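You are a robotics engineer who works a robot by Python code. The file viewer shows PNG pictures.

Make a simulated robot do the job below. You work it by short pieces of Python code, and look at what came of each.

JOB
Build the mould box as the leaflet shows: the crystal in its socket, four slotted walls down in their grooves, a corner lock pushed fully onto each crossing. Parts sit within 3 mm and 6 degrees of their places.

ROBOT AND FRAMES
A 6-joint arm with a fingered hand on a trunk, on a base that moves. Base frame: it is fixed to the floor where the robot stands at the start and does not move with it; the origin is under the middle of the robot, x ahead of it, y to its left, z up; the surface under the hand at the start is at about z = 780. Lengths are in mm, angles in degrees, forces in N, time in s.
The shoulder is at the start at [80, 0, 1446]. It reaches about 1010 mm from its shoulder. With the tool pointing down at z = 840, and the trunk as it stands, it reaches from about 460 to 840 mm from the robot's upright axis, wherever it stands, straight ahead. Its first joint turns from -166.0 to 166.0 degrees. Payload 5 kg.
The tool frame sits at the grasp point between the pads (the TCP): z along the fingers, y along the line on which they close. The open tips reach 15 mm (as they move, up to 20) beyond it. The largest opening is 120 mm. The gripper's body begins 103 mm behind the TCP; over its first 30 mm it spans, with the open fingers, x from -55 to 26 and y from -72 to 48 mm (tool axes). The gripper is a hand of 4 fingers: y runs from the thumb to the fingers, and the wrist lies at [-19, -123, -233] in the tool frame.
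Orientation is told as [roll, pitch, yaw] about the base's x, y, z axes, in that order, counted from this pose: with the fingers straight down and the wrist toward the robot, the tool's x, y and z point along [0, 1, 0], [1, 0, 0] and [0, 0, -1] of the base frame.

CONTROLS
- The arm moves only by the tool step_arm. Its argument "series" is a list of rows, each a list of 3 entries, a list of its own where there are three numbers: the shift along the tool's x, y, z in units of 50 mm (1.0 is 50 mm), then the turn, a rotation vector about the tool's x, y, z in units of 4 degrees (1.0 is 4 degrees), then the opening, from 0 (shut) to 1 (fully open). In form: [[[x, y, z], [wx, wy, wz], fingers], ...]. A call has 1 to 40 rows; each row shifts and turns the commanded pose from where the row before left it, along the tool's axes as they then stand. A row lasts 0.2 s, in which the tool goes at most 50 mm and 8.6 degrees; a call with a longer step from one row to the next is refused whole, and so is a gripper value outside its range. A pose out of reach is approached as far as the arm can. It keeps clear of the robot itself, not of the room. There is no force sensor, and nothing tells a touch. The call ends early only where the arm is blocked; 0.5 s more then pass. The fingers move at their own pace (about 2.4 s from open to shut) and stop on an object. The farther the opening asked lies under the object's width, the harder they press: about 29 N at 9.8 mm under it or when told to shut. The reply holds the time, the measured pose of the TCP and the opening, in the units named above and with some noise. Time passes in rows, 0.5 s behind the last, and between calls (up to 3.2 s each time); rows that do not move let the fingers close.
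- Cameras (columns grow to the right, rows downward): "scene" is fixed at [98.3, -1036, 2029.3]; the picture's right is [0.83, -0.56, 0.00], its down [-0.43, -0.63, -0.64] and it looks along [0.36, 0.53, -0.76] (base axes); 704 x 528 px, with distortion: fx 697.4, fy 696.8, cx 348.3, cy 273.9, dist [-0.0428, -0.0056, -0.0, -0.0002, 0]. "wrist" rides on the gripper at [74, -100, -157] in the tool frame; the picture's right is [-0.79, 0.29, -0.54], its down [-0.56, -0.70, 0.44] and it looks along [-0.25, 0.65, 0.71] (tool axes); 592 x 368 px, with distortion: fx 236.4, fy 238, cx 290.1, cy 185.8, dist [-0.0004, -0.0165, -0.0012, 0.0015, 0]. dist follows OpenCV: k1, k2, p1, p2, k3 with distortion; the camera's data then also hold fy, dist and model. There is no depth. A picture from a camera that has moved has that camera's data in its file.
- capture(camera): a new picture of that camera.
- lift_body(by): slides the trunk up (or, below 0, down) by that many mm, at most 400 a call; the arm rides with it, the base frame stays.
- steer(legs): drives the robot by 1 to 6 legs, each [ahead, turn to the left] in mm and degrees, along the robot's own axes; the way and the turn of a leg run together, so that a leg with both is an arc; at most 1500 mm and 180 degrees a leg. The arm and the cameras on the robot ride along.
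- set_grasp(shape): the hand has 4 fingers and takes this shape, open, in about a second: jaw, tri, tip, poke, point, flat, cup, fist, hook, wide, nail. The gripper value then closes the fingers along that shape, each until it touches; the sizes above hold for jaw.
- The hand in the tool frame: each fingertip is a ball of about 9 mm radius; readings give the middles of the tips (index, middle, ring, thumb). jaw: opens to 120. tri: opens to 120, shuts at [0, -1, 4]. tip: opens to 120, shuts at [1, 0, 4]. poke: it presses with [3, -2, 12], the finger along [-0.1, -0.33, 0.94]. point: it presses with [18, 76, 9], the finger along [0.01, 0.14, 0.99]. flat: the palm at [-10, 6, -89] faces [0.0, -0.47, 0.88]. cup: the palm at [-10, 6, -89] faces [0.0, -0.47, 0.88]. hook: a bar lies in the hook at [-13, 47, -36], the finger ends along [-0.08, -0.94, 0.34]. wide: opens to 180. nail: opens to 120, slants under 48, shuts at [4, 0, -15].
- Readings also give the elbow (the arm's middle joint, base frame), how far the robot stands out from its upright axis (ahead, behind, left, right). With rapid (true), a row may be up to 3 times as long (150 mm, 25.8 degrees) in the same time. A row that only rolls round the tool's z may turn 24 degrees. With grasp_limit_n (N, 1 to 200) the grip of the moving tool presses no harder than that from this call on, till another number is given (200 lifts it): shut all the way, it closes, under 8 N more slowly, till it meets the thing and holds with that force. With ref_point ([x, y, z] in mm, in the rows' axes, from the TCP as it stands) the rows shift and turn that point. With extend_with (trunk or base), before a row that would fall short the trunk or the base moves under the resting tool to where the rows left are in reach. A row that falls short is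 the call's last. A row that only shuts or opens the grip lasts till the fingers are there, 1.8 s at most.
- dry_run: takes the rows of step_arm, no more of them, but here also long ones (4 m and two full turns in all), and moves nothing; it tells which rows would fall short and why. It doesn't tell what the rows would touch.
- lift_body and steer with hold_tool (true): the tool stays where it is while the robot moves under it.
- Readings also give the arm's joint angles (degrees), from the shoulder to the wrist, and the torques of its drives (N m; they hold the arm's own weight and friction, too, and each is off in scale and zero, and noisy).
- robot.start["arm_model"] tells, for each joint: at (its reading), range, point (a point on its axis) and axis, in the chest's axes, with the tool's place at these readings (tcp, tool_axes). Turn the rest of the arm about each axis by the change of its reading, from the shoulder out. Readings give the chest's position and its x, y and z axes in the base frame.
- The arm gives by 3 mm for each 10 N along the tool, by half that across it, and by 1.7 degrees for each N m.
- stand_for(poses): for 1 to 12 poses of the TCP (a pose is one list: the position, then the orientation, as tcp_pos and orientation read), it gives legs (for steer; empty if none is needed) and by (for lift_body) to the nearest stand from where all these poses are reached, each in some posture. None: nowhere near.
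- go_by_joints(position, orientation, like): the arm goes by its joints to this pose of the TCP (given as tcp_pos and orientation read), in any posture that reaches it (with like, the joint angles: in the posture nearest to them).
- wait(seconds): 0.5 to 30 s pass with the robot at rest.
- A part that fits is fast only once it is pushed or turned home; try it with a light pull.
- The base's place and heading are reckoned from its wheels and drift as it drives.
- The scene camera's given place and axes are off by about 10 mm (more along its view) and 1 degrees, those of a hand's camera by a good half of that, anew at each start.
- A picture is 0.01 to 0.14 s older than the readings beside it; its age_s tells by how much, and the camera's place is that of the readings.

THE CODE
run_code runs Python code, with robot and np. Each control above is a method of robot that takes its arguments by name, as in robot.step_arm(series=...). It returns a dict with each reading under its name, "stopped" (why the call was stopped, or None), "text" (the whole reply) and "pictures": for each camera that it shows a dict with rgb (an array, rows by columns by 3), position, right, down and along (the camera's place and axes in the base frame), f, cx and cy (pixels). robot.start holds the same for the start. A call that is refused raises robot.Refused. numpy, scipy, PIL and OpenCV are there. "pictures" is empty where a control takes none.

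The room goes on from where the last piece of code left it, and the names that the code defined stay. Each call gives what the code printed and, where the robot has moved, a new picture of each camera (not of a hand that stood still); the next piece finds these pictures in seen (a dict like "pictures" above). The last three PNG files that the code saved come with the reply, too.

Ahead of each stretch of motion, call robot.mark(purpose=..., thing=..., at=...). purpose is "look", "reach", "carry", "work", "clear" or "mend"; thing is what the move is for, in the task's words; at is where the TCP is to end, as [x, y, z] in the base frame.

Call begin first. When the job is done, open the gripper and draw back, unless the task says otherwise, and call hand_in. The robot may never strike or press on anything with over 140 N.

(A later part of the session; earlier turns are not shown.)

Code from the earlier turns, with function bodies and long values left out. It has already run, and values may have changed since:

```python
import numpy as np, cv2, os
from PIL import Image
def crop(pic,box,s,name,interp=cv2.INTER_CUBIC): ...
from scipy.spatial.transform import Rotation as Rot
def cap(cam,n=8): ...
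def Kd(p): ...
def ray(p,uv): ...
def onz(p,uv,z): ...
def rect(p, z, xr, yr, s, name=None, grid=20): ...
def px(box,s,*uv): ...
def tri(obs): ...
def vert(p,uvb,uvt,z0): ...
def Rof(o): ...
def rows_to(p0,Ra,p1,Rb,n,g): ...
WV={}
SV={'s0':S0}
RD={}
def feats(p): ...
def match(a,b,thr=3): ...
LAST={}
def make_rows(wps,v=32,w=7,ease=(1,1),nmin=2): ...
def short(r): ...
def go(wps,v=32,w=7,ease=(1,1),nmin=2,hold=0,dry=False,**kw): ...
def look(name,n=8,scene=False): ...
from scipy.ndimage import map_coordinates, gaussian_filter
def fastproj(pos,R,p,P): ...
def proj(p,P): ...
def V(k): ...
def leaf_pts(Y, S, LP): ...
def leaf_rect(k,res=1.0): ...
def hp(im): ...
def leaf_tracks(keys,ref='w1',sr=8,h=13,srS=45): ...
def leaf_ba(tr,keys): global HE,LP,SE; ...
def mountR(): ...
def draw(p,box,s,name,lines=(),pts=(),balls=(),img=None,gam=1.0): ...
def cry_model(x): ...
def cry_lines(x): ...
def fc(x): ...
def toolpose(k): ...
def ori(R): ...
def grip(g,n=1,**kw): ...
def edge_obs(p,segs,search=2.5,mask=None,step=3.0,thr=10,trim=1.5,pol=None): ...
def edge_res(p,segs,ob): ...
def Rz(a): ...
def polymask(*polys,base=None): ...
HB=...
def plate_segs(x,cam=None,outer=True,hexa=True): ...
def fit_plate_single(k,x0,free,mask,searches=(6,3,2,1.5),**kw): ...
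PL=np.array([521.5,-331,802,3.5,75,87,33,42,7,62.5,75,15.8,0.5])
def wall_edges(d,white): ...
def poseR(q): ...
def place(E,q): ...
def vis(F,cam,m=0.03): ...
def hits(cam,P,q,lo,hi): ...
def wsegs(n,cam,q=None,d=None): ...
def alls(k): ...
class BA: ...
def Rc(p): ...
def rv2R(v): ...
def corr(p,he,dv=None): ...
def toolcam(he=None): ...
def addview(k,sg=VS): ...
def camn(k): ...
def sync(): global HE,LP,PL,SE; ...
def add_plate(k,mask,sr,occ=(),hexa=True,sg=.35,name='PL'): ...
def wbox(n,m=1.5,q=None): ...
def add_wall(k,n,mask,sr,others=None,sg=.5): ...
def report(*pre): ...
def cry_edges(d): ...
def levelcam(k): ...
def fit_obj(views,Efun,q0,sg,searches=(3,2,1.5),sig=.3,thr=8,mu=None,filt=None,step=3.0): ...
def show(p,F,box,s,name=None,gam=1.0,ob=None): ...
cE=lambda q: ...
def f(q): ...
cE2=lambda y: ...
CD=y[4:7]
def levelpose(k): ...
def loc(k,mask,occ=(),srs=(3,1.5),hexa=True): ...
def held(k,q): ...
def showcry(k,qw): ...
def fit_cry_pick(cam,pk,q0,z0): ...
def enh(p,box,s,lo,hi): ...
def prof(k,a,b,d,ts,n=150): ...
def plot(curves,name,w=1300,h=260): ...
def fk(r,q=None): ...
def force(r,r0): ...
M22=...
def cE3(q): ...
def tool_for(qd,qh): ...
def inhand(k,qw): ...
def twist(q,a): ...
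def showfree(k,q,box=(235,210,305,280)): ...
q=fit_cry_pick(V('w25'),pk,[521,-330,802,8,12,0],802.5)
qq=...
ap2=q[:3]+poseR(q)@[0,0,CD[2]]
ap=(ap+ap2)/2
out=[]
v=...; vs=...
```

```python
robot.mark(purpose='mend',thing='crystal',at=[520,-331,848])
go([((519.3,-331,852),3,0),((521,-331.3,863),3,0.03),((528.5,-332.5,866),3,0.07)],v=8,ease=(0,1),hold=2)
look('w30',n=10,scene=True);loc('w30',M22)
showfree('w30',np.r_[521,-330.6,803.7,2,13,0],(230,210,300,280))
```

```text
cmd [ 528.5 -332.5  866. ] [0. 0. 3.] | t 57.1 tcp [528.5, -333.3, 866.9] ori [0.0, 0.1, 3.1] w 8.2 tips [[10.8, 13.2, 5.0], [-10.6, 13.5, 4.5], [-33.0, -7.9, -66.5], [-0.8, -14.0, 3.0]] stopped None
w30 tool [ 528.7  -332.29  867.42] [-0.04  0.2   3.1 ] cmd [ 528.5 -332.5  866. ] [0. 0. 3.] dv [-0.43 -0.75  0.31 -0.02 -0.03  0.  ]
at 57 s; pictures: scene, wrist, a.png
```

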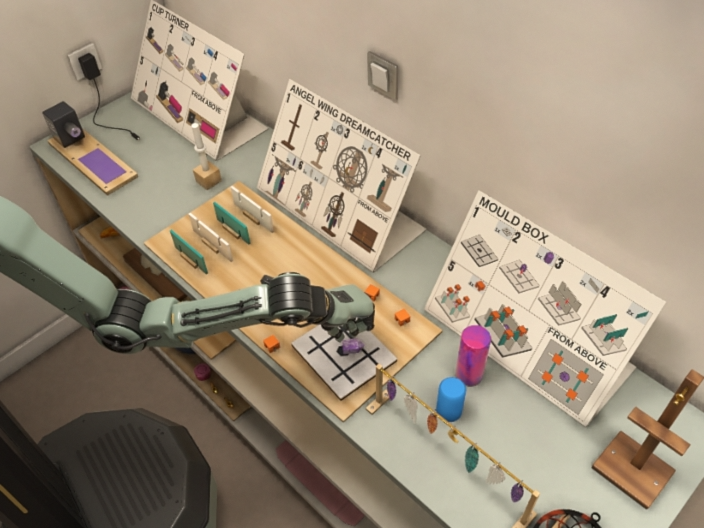

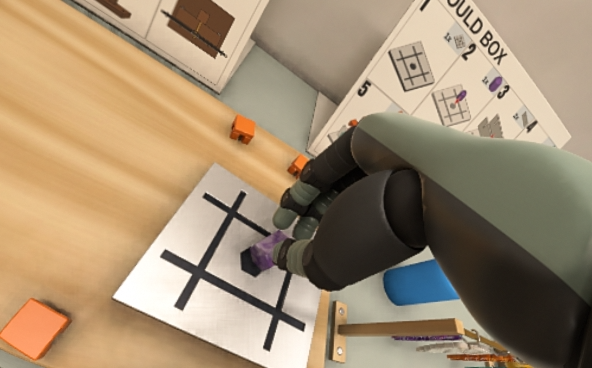

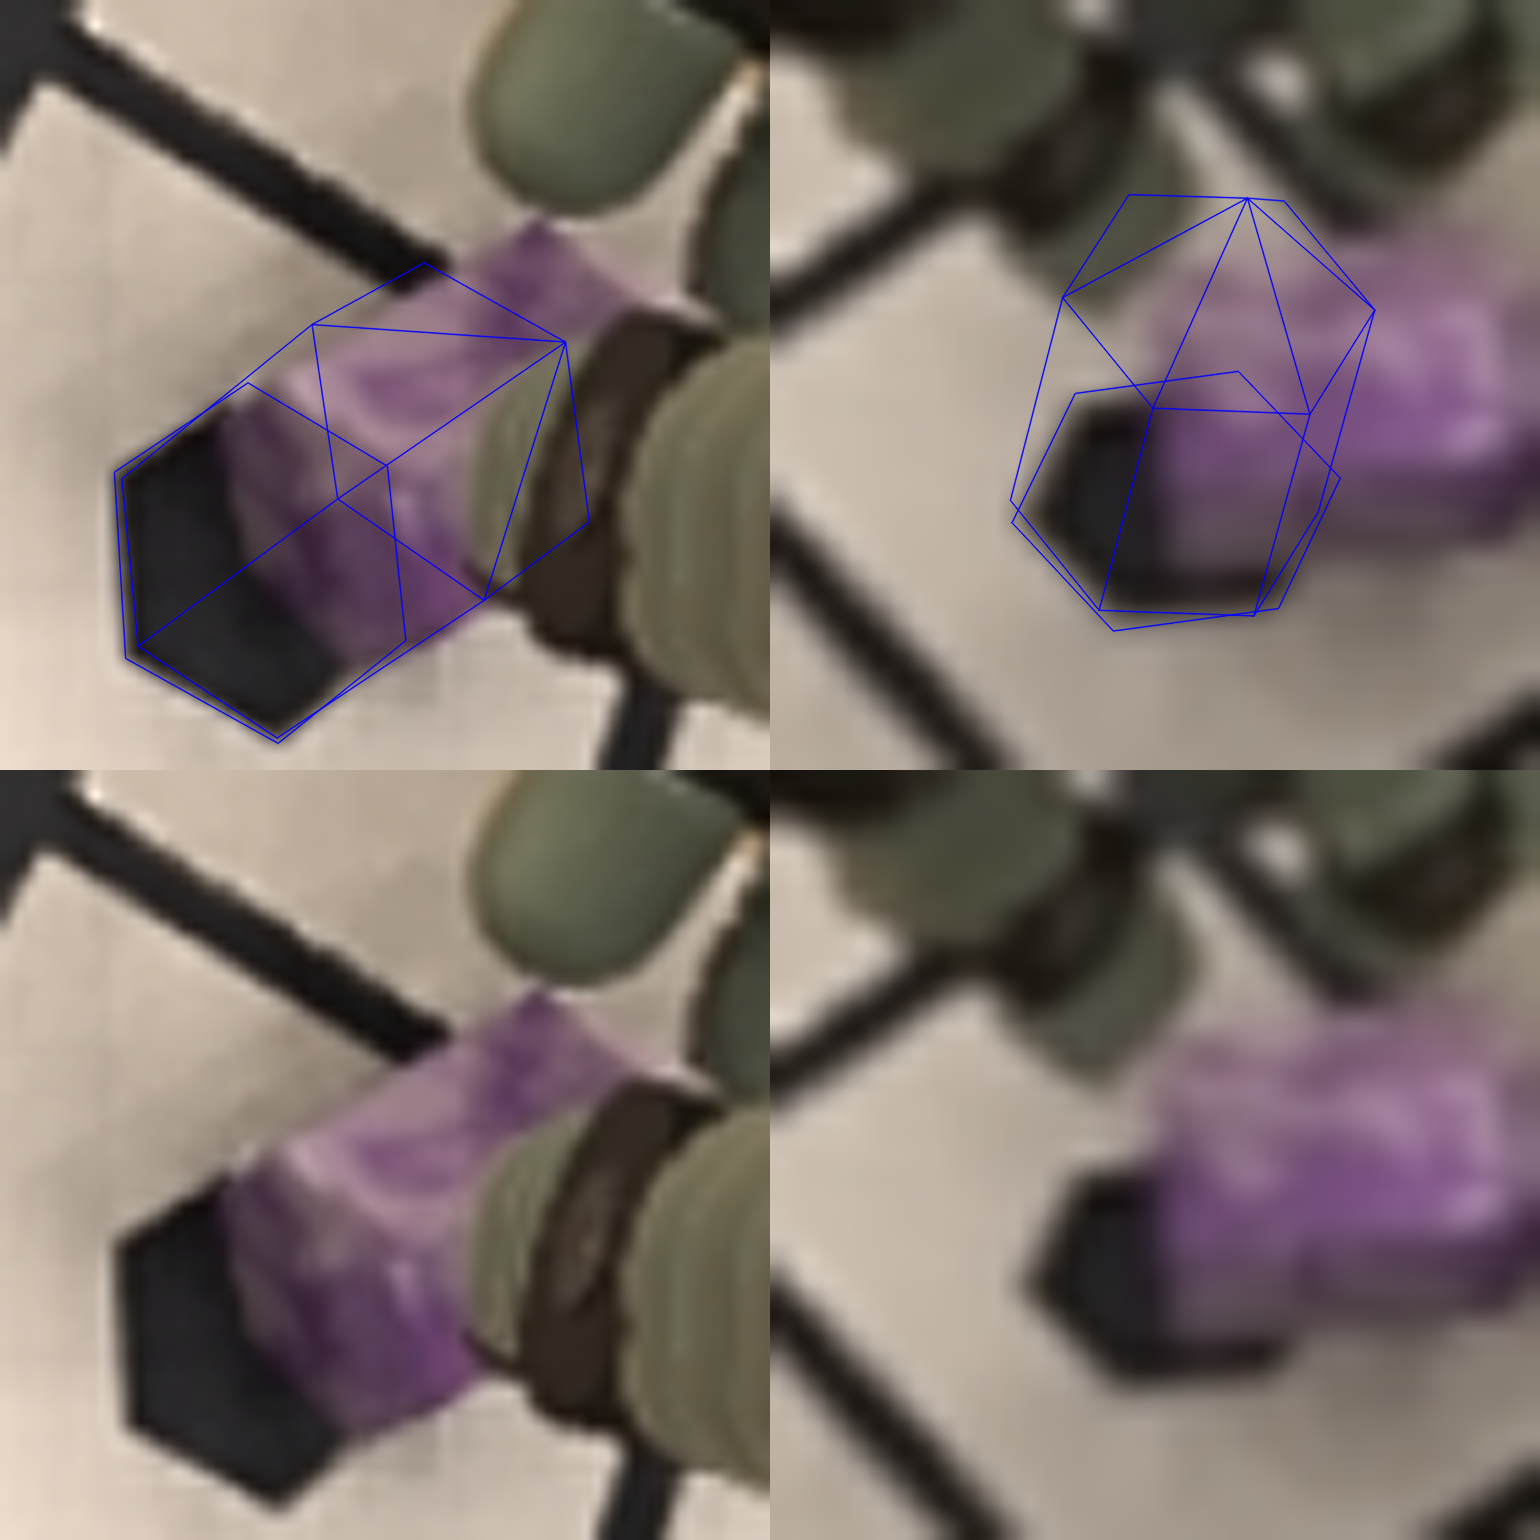

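```python
def lying(y):  # base centre xyz, azimuth, elevation, spin
    R=Rz(y[3])@rv2R([0,90-y[4],0])@Rz(y[5])
    return np.r_[y[:3],Rot.from_matrix(R).as_euler('xyz',degrees=True)]
def lyR(y): return Rz(y[3])@rv2R([0,90-y[4],0])@Rz(y[5])
def lyE(y):
    F=cry_edges(CD)@lyR(y).T;F[:,:2]+=y[:3];return F
v=V('w30');vs=V('S:w30')
def showly(k,y,box=(230,210,310,290),sbox=(330,328,370,368)):
    F=lyE(y);v=V(k);vs=V('S:'+k);hexs=list(plate_segs(PL,outer=False)[-6:])
    a=draw(v,box,9,None,list(F[vis(F,v['position'])][:,:2])+hexs);b=draw(vs,sbox,18,None,list(F[vis(F,vs['position'])][:,:2])+hexs)
    Image.fromarray(np.vstack([np.hstack([a,b]),np.hstack([draw(v,box,9,None),draw(vs,sbox,18,None)])])).save('a.png')
showly('w30',np.array([523,-331,817,-30,0,0.]))
```

```text
at 57 s; pictures: a.png
```

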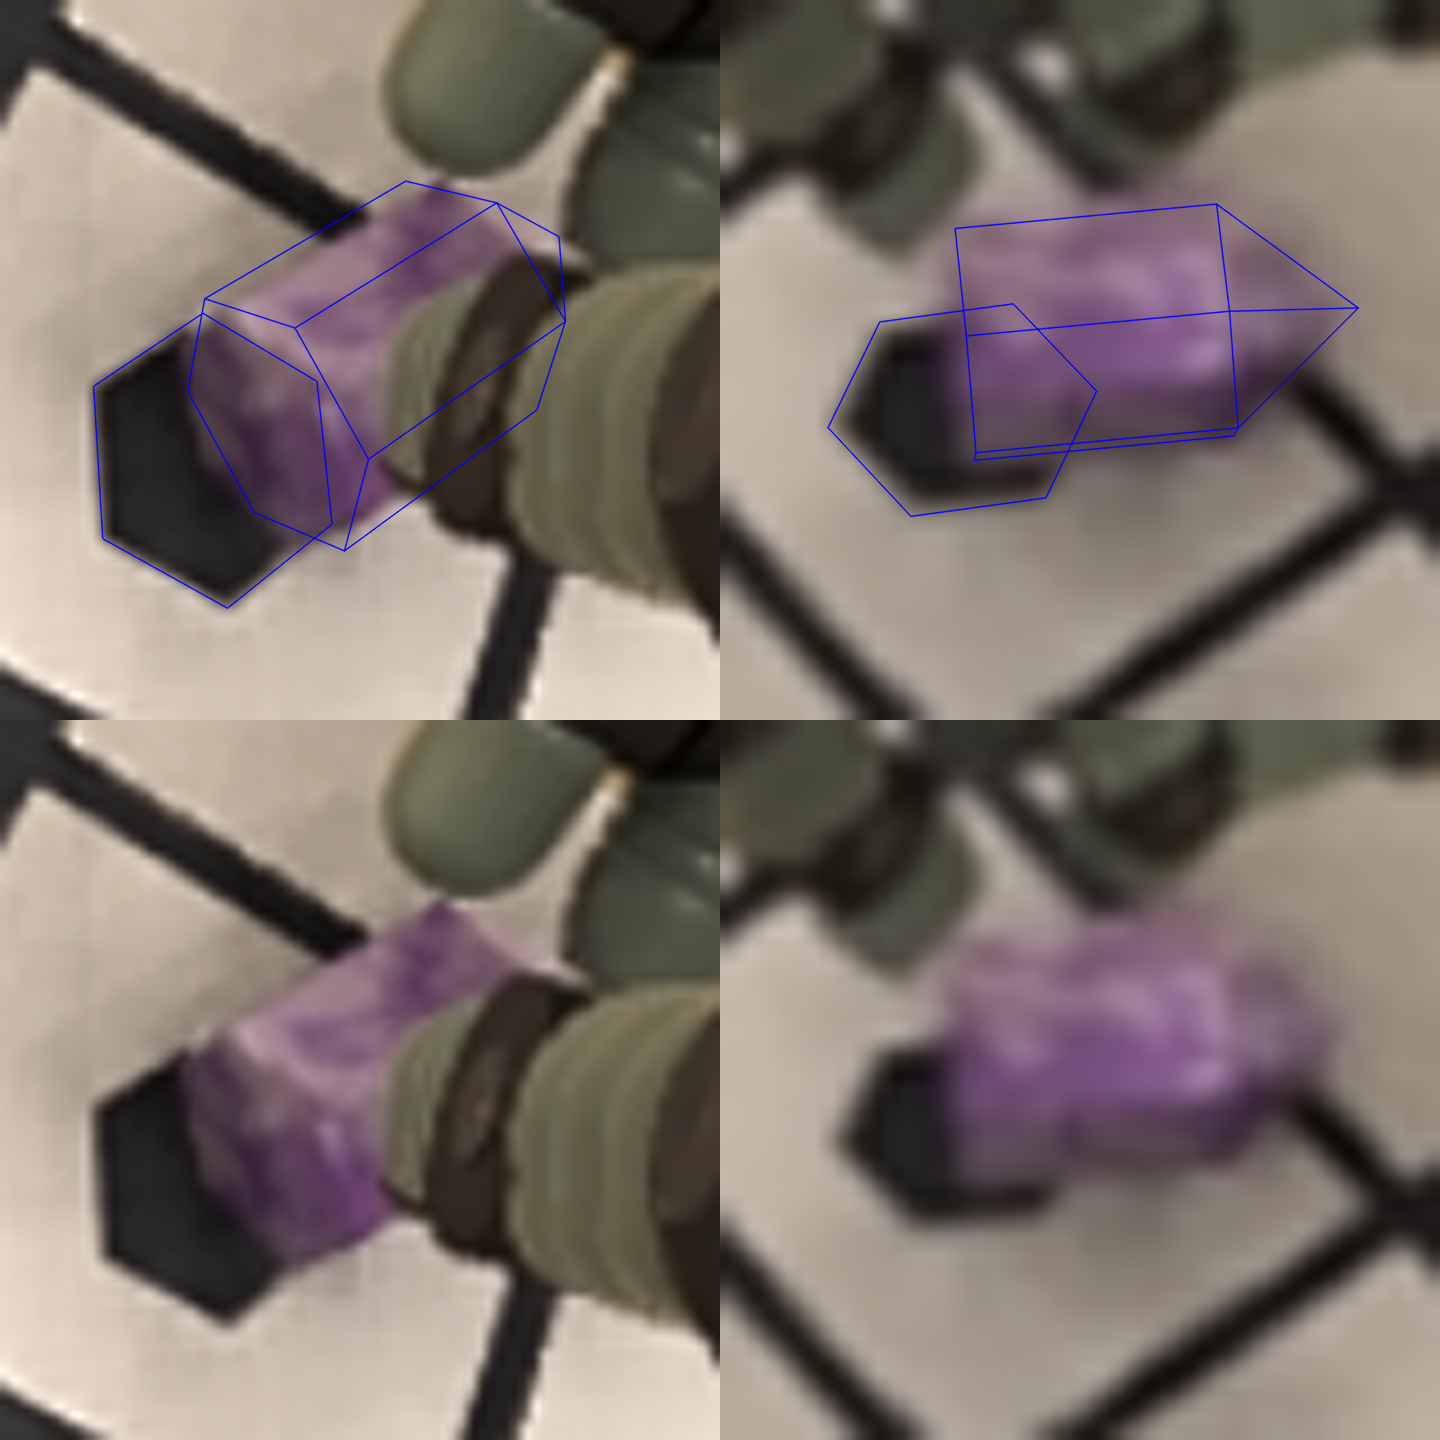

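```python
TH30=polymask([[271,258],[273,247],[283,240],[290,236],[312,237],[340,300],[285,275]],[[272,229],[272,205],[312,205],[312,240],[292,236],[290,226]])
best=[]
for sp in(-20,-10,0,10,20,30):
    y=fit_obj([(V('w30'),TH30),(V('S:w30'),None)],lyE,[522,-330,817.5,-30,0,sp],[3,3,3,6,5,15],searches=(2.5,2,1.5,1.2,1.),step=1.5,thr=10)
    best.append((sum(len(o[2]) for o in LAST['O']),y))
y=max(best,key=lambda b:b[0])[1];showly('w30',y)
crop(WV['w30'],(238,222,298,282),18,'b.png')
```

```text
fit [ 521.91 -330.48  817.01  -29.3     0.79  -28.51] +- [0.13 0.12 0.26 0.35 0.43 0.59] [64, 45] 0.22
fit [ 521.91 -330.61  817.3   -28.93   -0.4   -28.68] +- [0.13 0.12 0.25 0.35 0.33 0.59] [67, 45] 0.21
fit [ 521.47 -329.43  817.16  -28.07    4.01    3.59] +- [0.16 0.14 0.31 0.4  0.4  0.66] [54, 27] 0.28
fit [ 521.38 -330.5   816.69  -29.36    3.79   20.26] +- [0.16 0.13 0.29 0.38 0.34 0.48] [71, 37] 0.38
fit [ 521.88 -330.55  816.42  -29.13    2.38   31.23] +- [0.13 0.12 0.26 0.33 0.41 0.6 ] [67, 43] 0.22
fit [ 521.89 -330.47  816.79  -29.34    1.56   31.44] +- [0.13 0.12 0.26 0.34 0.42 0.58] [67, 44] 0.22
at 57 s; pictures: a.png, b.png
```

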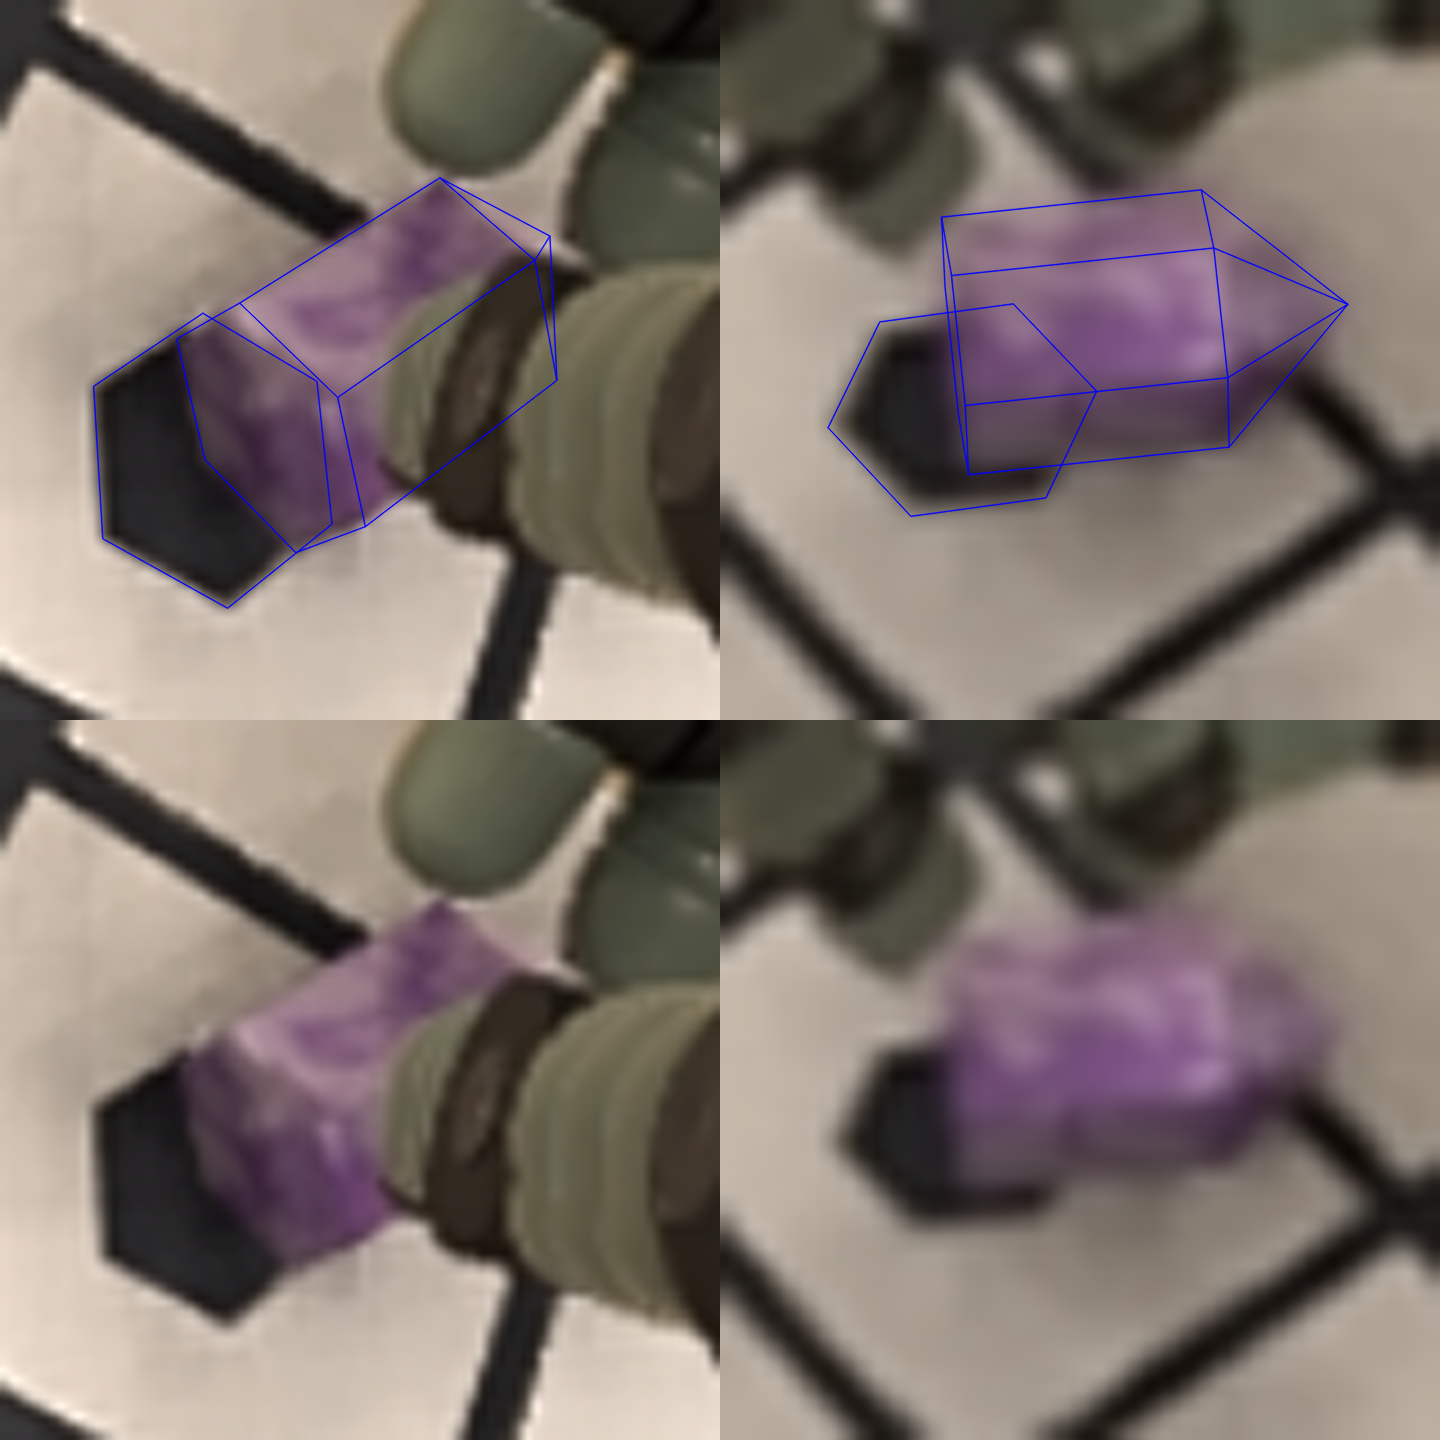

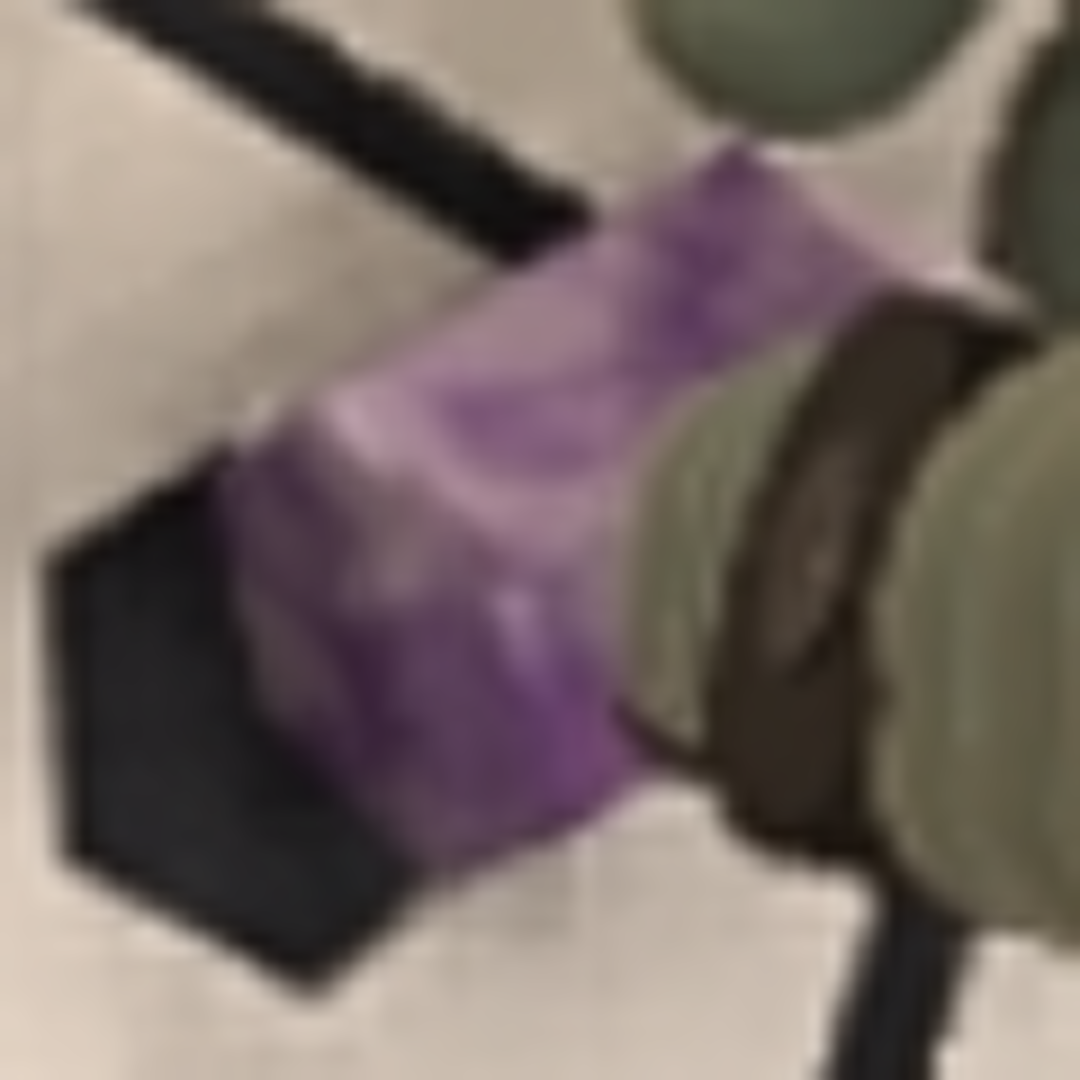

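```python
allS=np.mean([SV[k]['rgbf'] for k in SV],0)
cs=px((420,180),5,652,793,918,968,793,1178,542,997)
dst=np.float32([[0,0],[870,0],[870,750],[0,750]])+100
Hm=cv2.getPerspectiveTransform(cs.astype(np.float32),dst)
im=cv2.warpPerspective(allS.astype(np.float32),Hm,(1070,950),flags=cv2.INTER_LANCZOS4)
Image.fromarray(np.clip(im,0,255).astype(np.uint8)).save('a.png')
Image.fromarray(np.clip(cv2.resize(allS[225:300,455:565].astype(np.float32),None,fx=13,fy=13,interpolation=cv2.INTER_LANCZOS4),0,255).astype(np.uint8)).save('b.png')
Image.fromarray(np.hstack([enh(WV[k],bx_,7,60,255) for k,bx_ in[('w13',(450,60,560,150)),('w9',(425,45,535,135))]])).save('c.png')
```

```text
at 57 s; pictures: a.png, b.png, c.png
```

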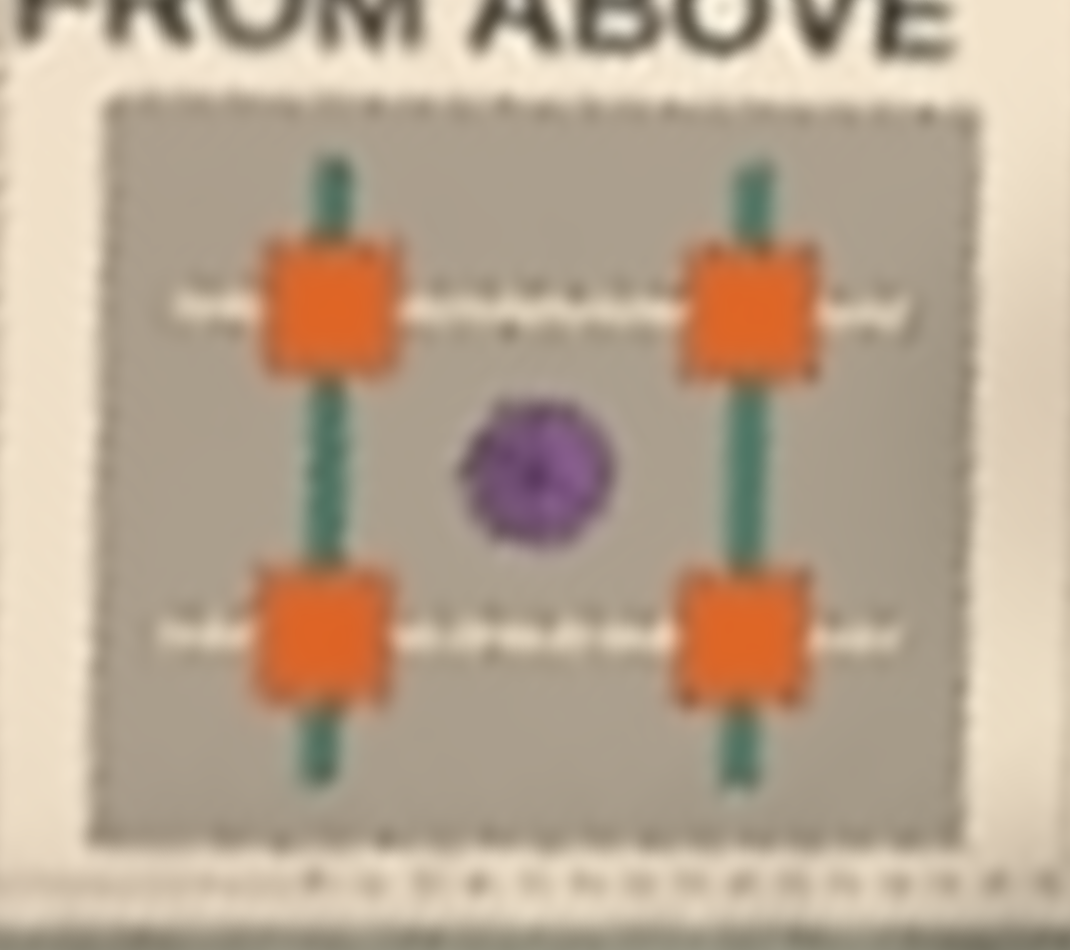

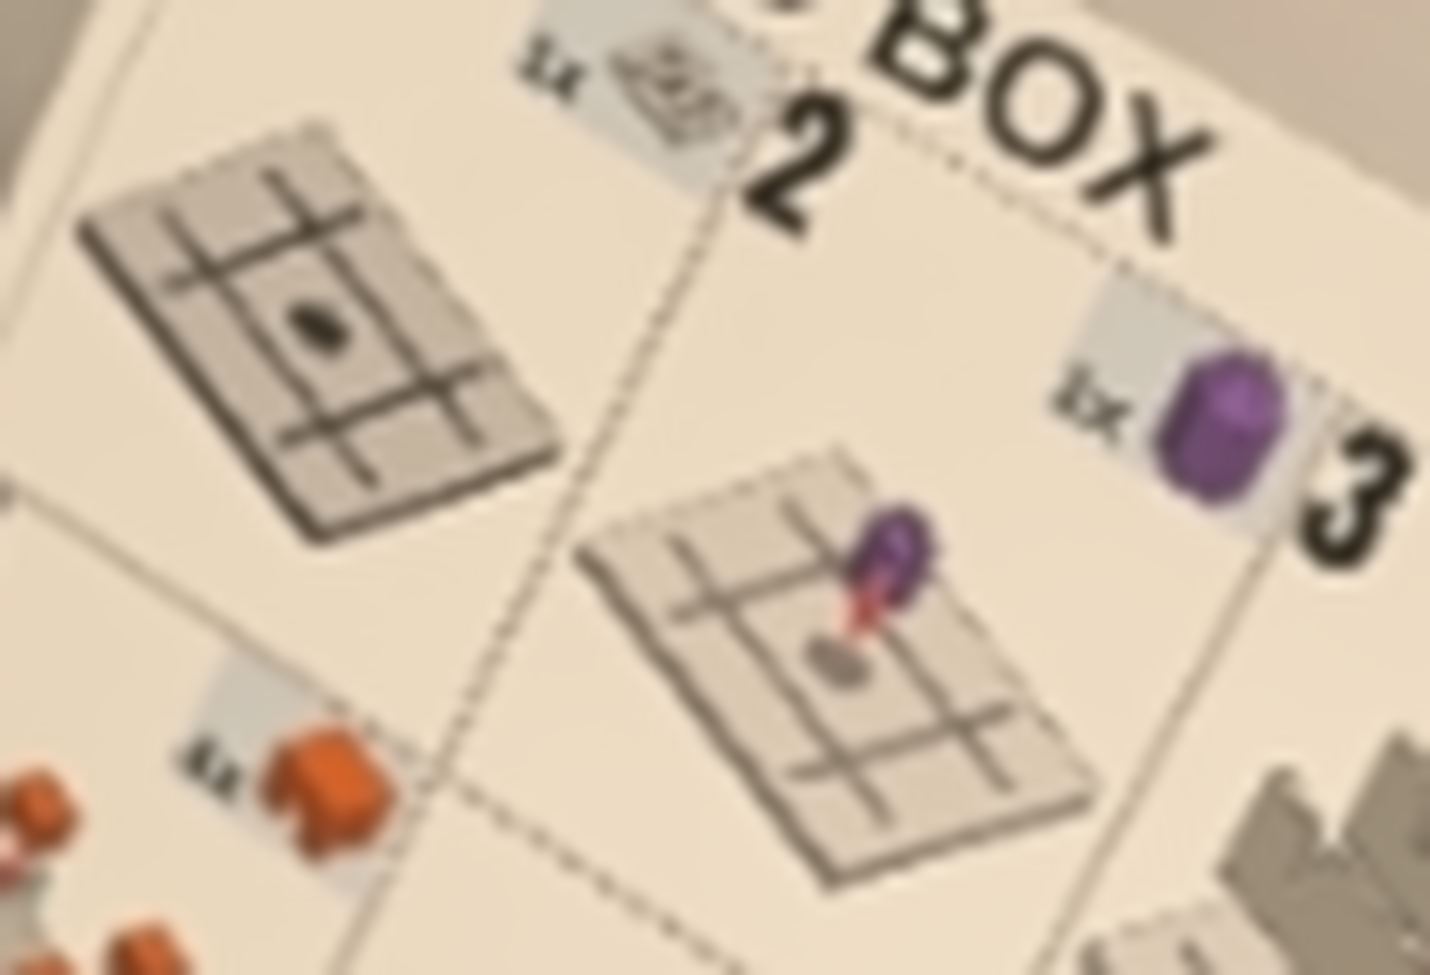

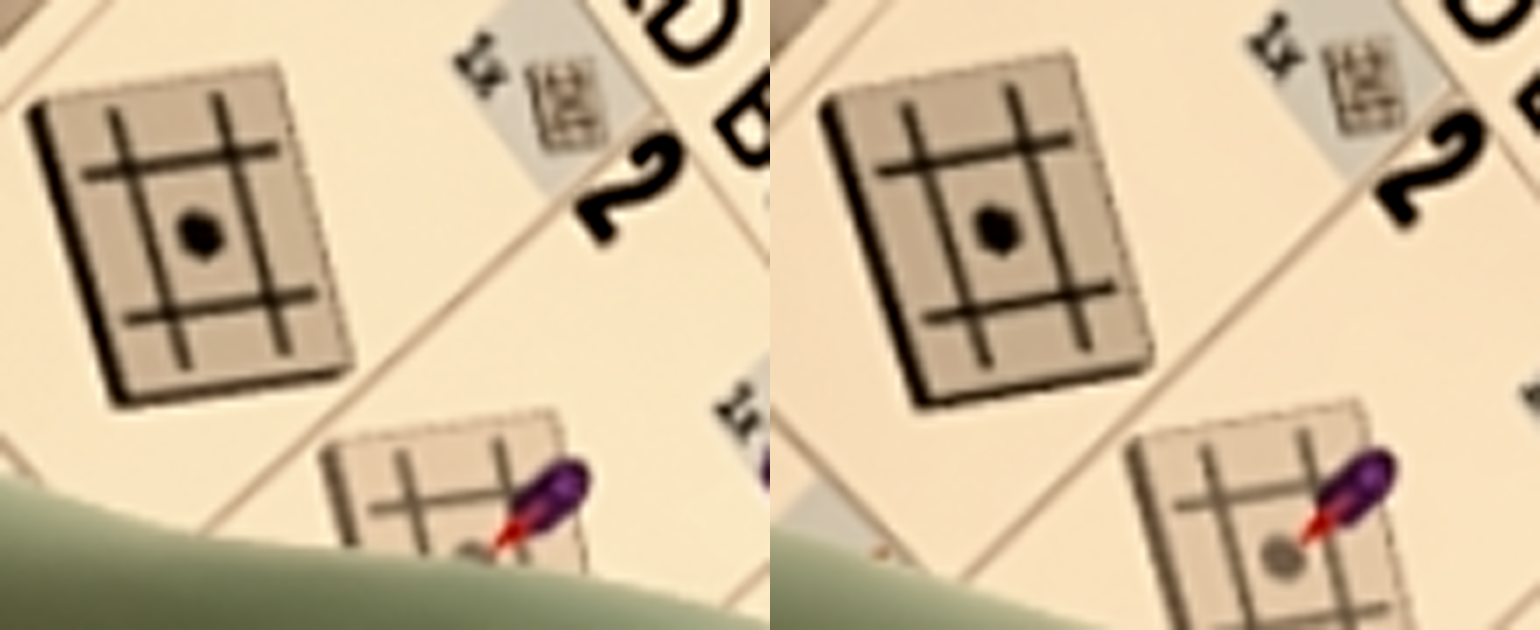

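```python
def blob(img,c,r,f):
    x0,y0=int(c[0]-r),int(c[1]-r);w=f(img[y0:y0+2*r,x0:x0+2*r]);w=np.clip(w,0,None);Y,X=np.mgrid[:2*r,:2*r]
    return np.array([(w*X).sum(),(w*Y).sum()])/w.sum()+[x0,y0]
org=lambda i:np.clip(i[...,0]-i[...,2]-70,0,None)
cl=[blob(im,c,110,org) for c in[(330,310),(750,315),(742,638),(325,636)]];print(cl)
H2=cv2.getPerspectiveTransform(np.float32(cl),np.float32([[-42,-33],[42,-33],[42,33],[-42,33]])*20+450)
z2=cv2.warpPerspective(allS.astype(np.float32),H2@Hm,(900,900),flags=cv2.INTER_LANCZOS4)
pur=z2[...,2]-z2[...,1]+0.1*z2[...,1];lum=z2[...,1]
for nm,f_ in(('purple',pur),('lum',-lum)):
    bg=np.median(f_[:60]);fg=np.median(f_[350:550,350:550]);th=(bg+fg)/2;an=np.radians(np.arange(0,360,5));rr=np.arange(150,440,1.)
    rad=[]
    for a in an:
        pr=map_coordinates(f_,[450+rr*np.sin(a),450+rr*np.cos(a)],order=1);rad.append(rr[np.where(pr>th)[0].max()]/20)
    rad=np.array(rad);print(nm,rad.mean(),[(k,(2*np.mean(rad*np.cos(k*an))).round(2),(2*np.mean(rad*np.sin(k*an))).round(2)) for k in(1,2,4,6,12)])
pn=np.clip((pur-pur.min())/(pur.max()-pur.min())*255,0,255)
Image.fromarray(np.hstack([np.clip(z2,0,255),np.dstack([pn]*3)]).astype(np.uint8)).save('a.png')
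```

```text
[array([330.83, 307.99]), array([750.16, 313.4 ]), array([742.2 , 638.38]), array([322.48, 635.82])]
purple 12.980555555555556 [(1, np.float64(0.81), np.float64(0.03)), (2, np.float64(-0.05), np.float64(-0.05)), (4, np.float64(-0.17), np.float64(-0.09)), (6, np.float64(-0.04), np.float64(-0.04)), (12, np.float64(-0.05), np.float64(-0.0))]
lum 14.761805555555554 [(1, np.float64(0.02), np.float64(-0.15)), (2, np.float64(0.11), np.float64(-0.13)), (4, np.float64(0.06), np.float64(-0.04)), (6, np.float64(0.23), np.float64(0.14)), (12, np.float64(0.25), np.float64(0.01))]
at 57 s; pictures: a.png
```

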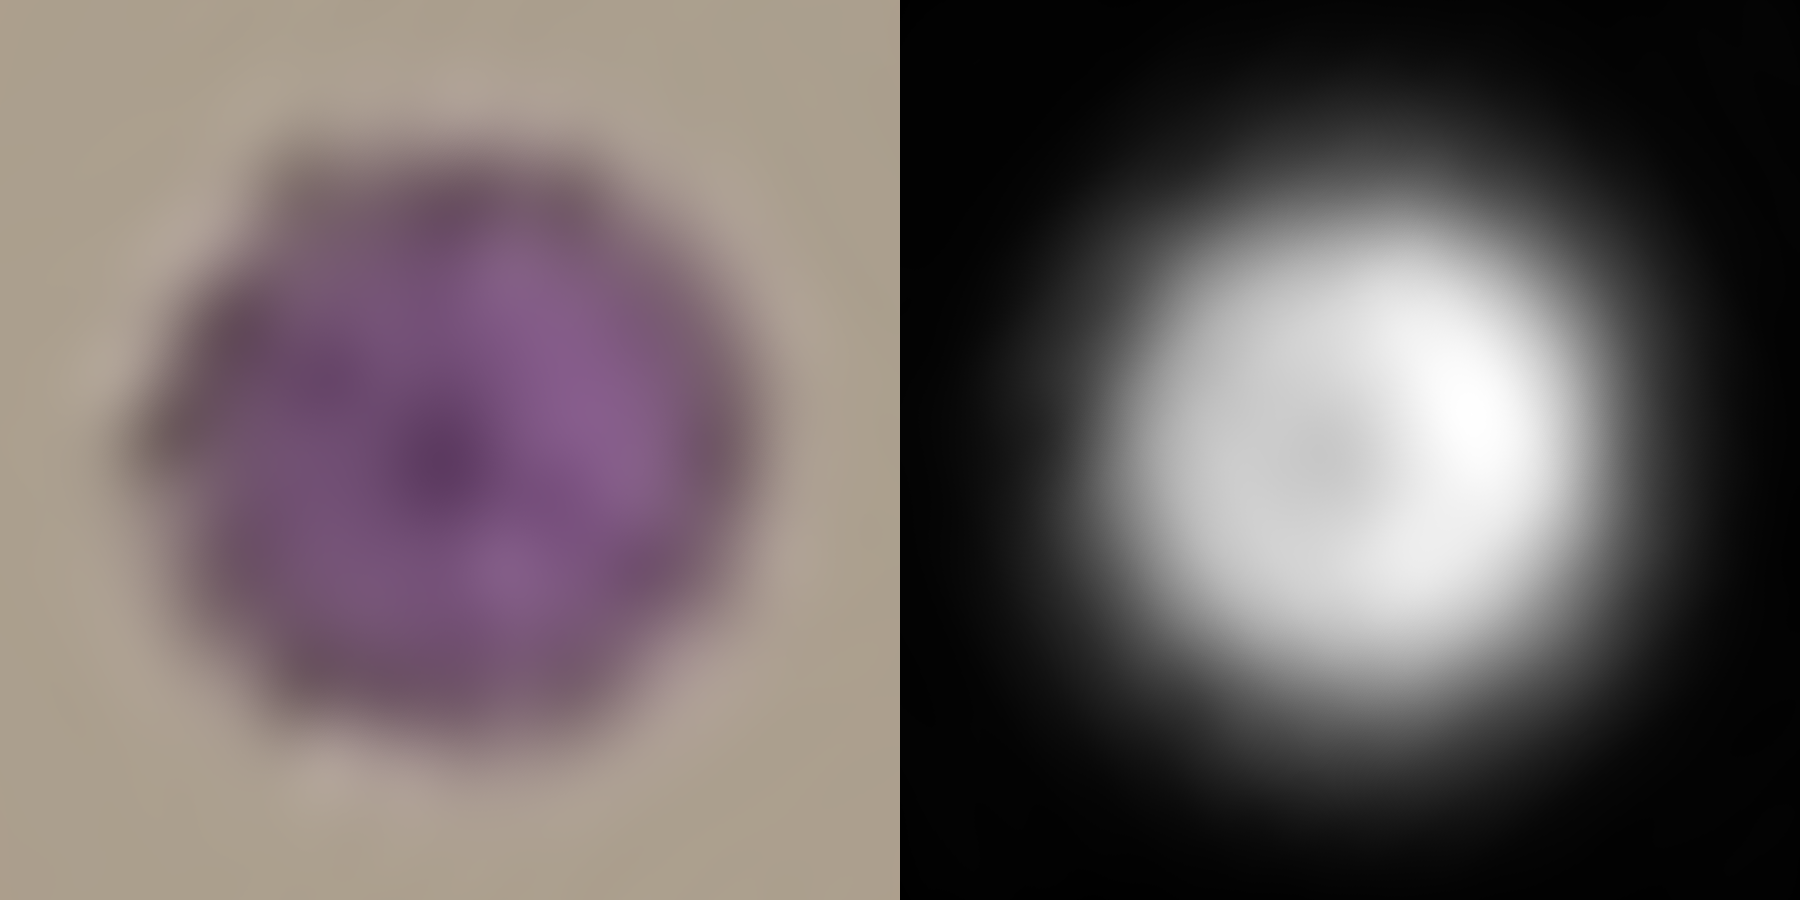

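```python
yl=np.array([521.9,-330.5,816.9,-29.1,0,31.]);dl=Rz(yl[3])@[1,0,0]
Rp=Rz(60.9)@rv2R([0,5,0])@rv2R([4,0,0])
def eul(R): return Rot.from_matrix(R).as_euler('xyz',degrees=True)
gc=yl[:3]+16.6*dl
Tp=gc-Rp@np.array([0.3,0,-3.9]);print(Tp,eul(Rp))
for t in[(30,11,-5),(30,-11.5,-4.2),(-30,0,-3.2),(22.5,11,-5),(22.5,-11.5,-4.2),(-22.5,0,-3.2)]:
    P=Tp+Rp@t;print(t,round((P-yl[:3])@dl,1),round(P[2]-PL[2],1))
Rrot=rv2R(-72*(Rz(60.9)@[1,0,0]));Rq=Rrot@Rp
edge0=yl[:3]-[0,0,13]
edge1=PL[:3]+Rz(PL[3])@[0,66,0]+13*dl
Tq=edge1+Rrot@(Tp-edge0);print(Tq,eul(Rq))
for nm,t in[('index',(22,11,-5)),('cam',(-100,74,157)),('wrist',(-123,-19,233)),('body',(-72,29,103)),('body',(48,29,103))]: print(nm,Tq+Rq@t,Tp+Rp@t)
wp=[(Tp+[0,0,45],eul(Rp),.36),(Tp,eul(Rp),.36),(Tp+[0,0,25],eul(Rp),.36),(Tq+[0,0,25],eul(Rq),.36),(Tq,eul(Rq),.36)]
go(wp,dry=True)
```

```text
[ 536.66 -338.67  820.8 ] [ 4.   5.  60.9]
(30, 11, -5) 5.6 10.3
(30, -11.5, -4.2) 28.1 9.6
(-30, 0, -3.2) 16.6 16.6
(22.5, 11, -5) 5.6 11.0
(22.5, -11.5, -4.2) 28.1 10.2
(-22.5, 0, -3.2) 16.6 15.9
[ 520.9  -265.79  824.92] [-68.06   1.54  56.14]
index [ 533.41 -248.09  812.26] [ 537.25 -314.34  814.68]
cam [ 321.17 -252.49  817.62] [ 440.14 -382.82  990.68]
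wrist [ 280.38 -249.1   932.86] [ 517.63 -445.26 1061.75]
body [ 392.64 -266.04  838.43] [ 487.22 -382.79  931.45]
body [ 459.47 -166.42  835.2 ] [ 545.36 -278.33  920.99]
every row is in reach
fingertips at the last pose, as now bent (base frame): [[528.0, -256.0, 813.0], [535.0, -260.0, 833.0], [476.0, -244.0, 881.0], [515.0, -279.0, 824.0]]
at 57 s; pictures: scene, wrist
```

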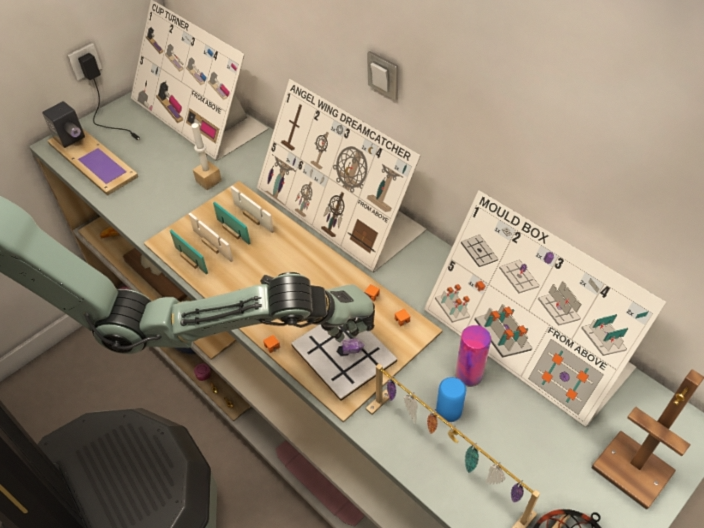

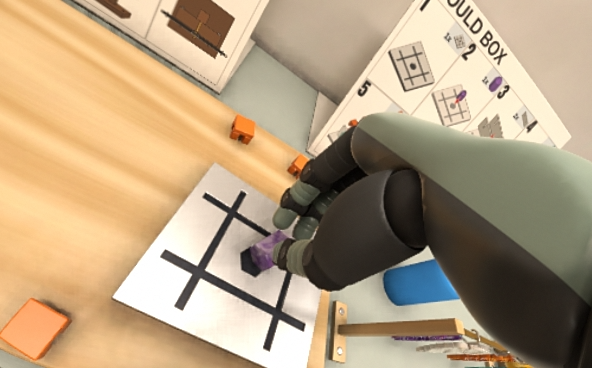

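```python
robot.mark(purpose='mend',thing='crystal',at=Tp.tolist())
go([(Tp+[-2,1,38],eul(Rp)*.8,.36),(Tp+[0,0,19],eul(Rp),.38)],v=14,w=7)
look('w31',n=8,scene=True)
M31=polymask([[245,225],[283,195],[300,172],[320,172],[320,300],[262,300],[245,275]],base=HB)
loc('w31',M31)
TH31=polymask([[262,272],[266,262],[280,257],[312,257],[340,300],[262,300]],[[312,200],[340,200],[340,300],[312,260]])
y2=fit_obj([(V('w30'),TH30),(V('S:w30'),None),(V('w31'),TH31)],lyE,yl,[3,3,3,6,5,15],searches=(2,1.5,1.2,1.),step=1.5,thr=10)
showly('w31',y2,(240,200,320,280))
```

```text
cmd [ 536.66 -338.67  839.8 ] [ 4.   5.  60.9] | t 59.7 tcp [536.3, -337.8, 839.9] ori [3.9, 4.9, 61.0] w 45.0 tips [[11.2, 32.0, 5.3], [-10.9, 31.8, 5.3], [-33.0, -7.9, -66.5], [0.1, -32.4, 2.2]] stopped None
w31 tool [ 536.44 -338.61  838.83] [ 3.98  4.94 61.24] cmd [ 536.66 -338.67  839.8 ] [ 4.   5.  60.9] dv [0.34 0.6  0.08 0.   0.   0.06]
fit [ 521.86 -330.66  816.78  -30.95    2.27   30.12] +- [0.08 0.06 0.16 0.22 0.24 0.3 ] [67, 49, 118] 0.29
at 60 s; pictures: scene, wrist, a.png
```

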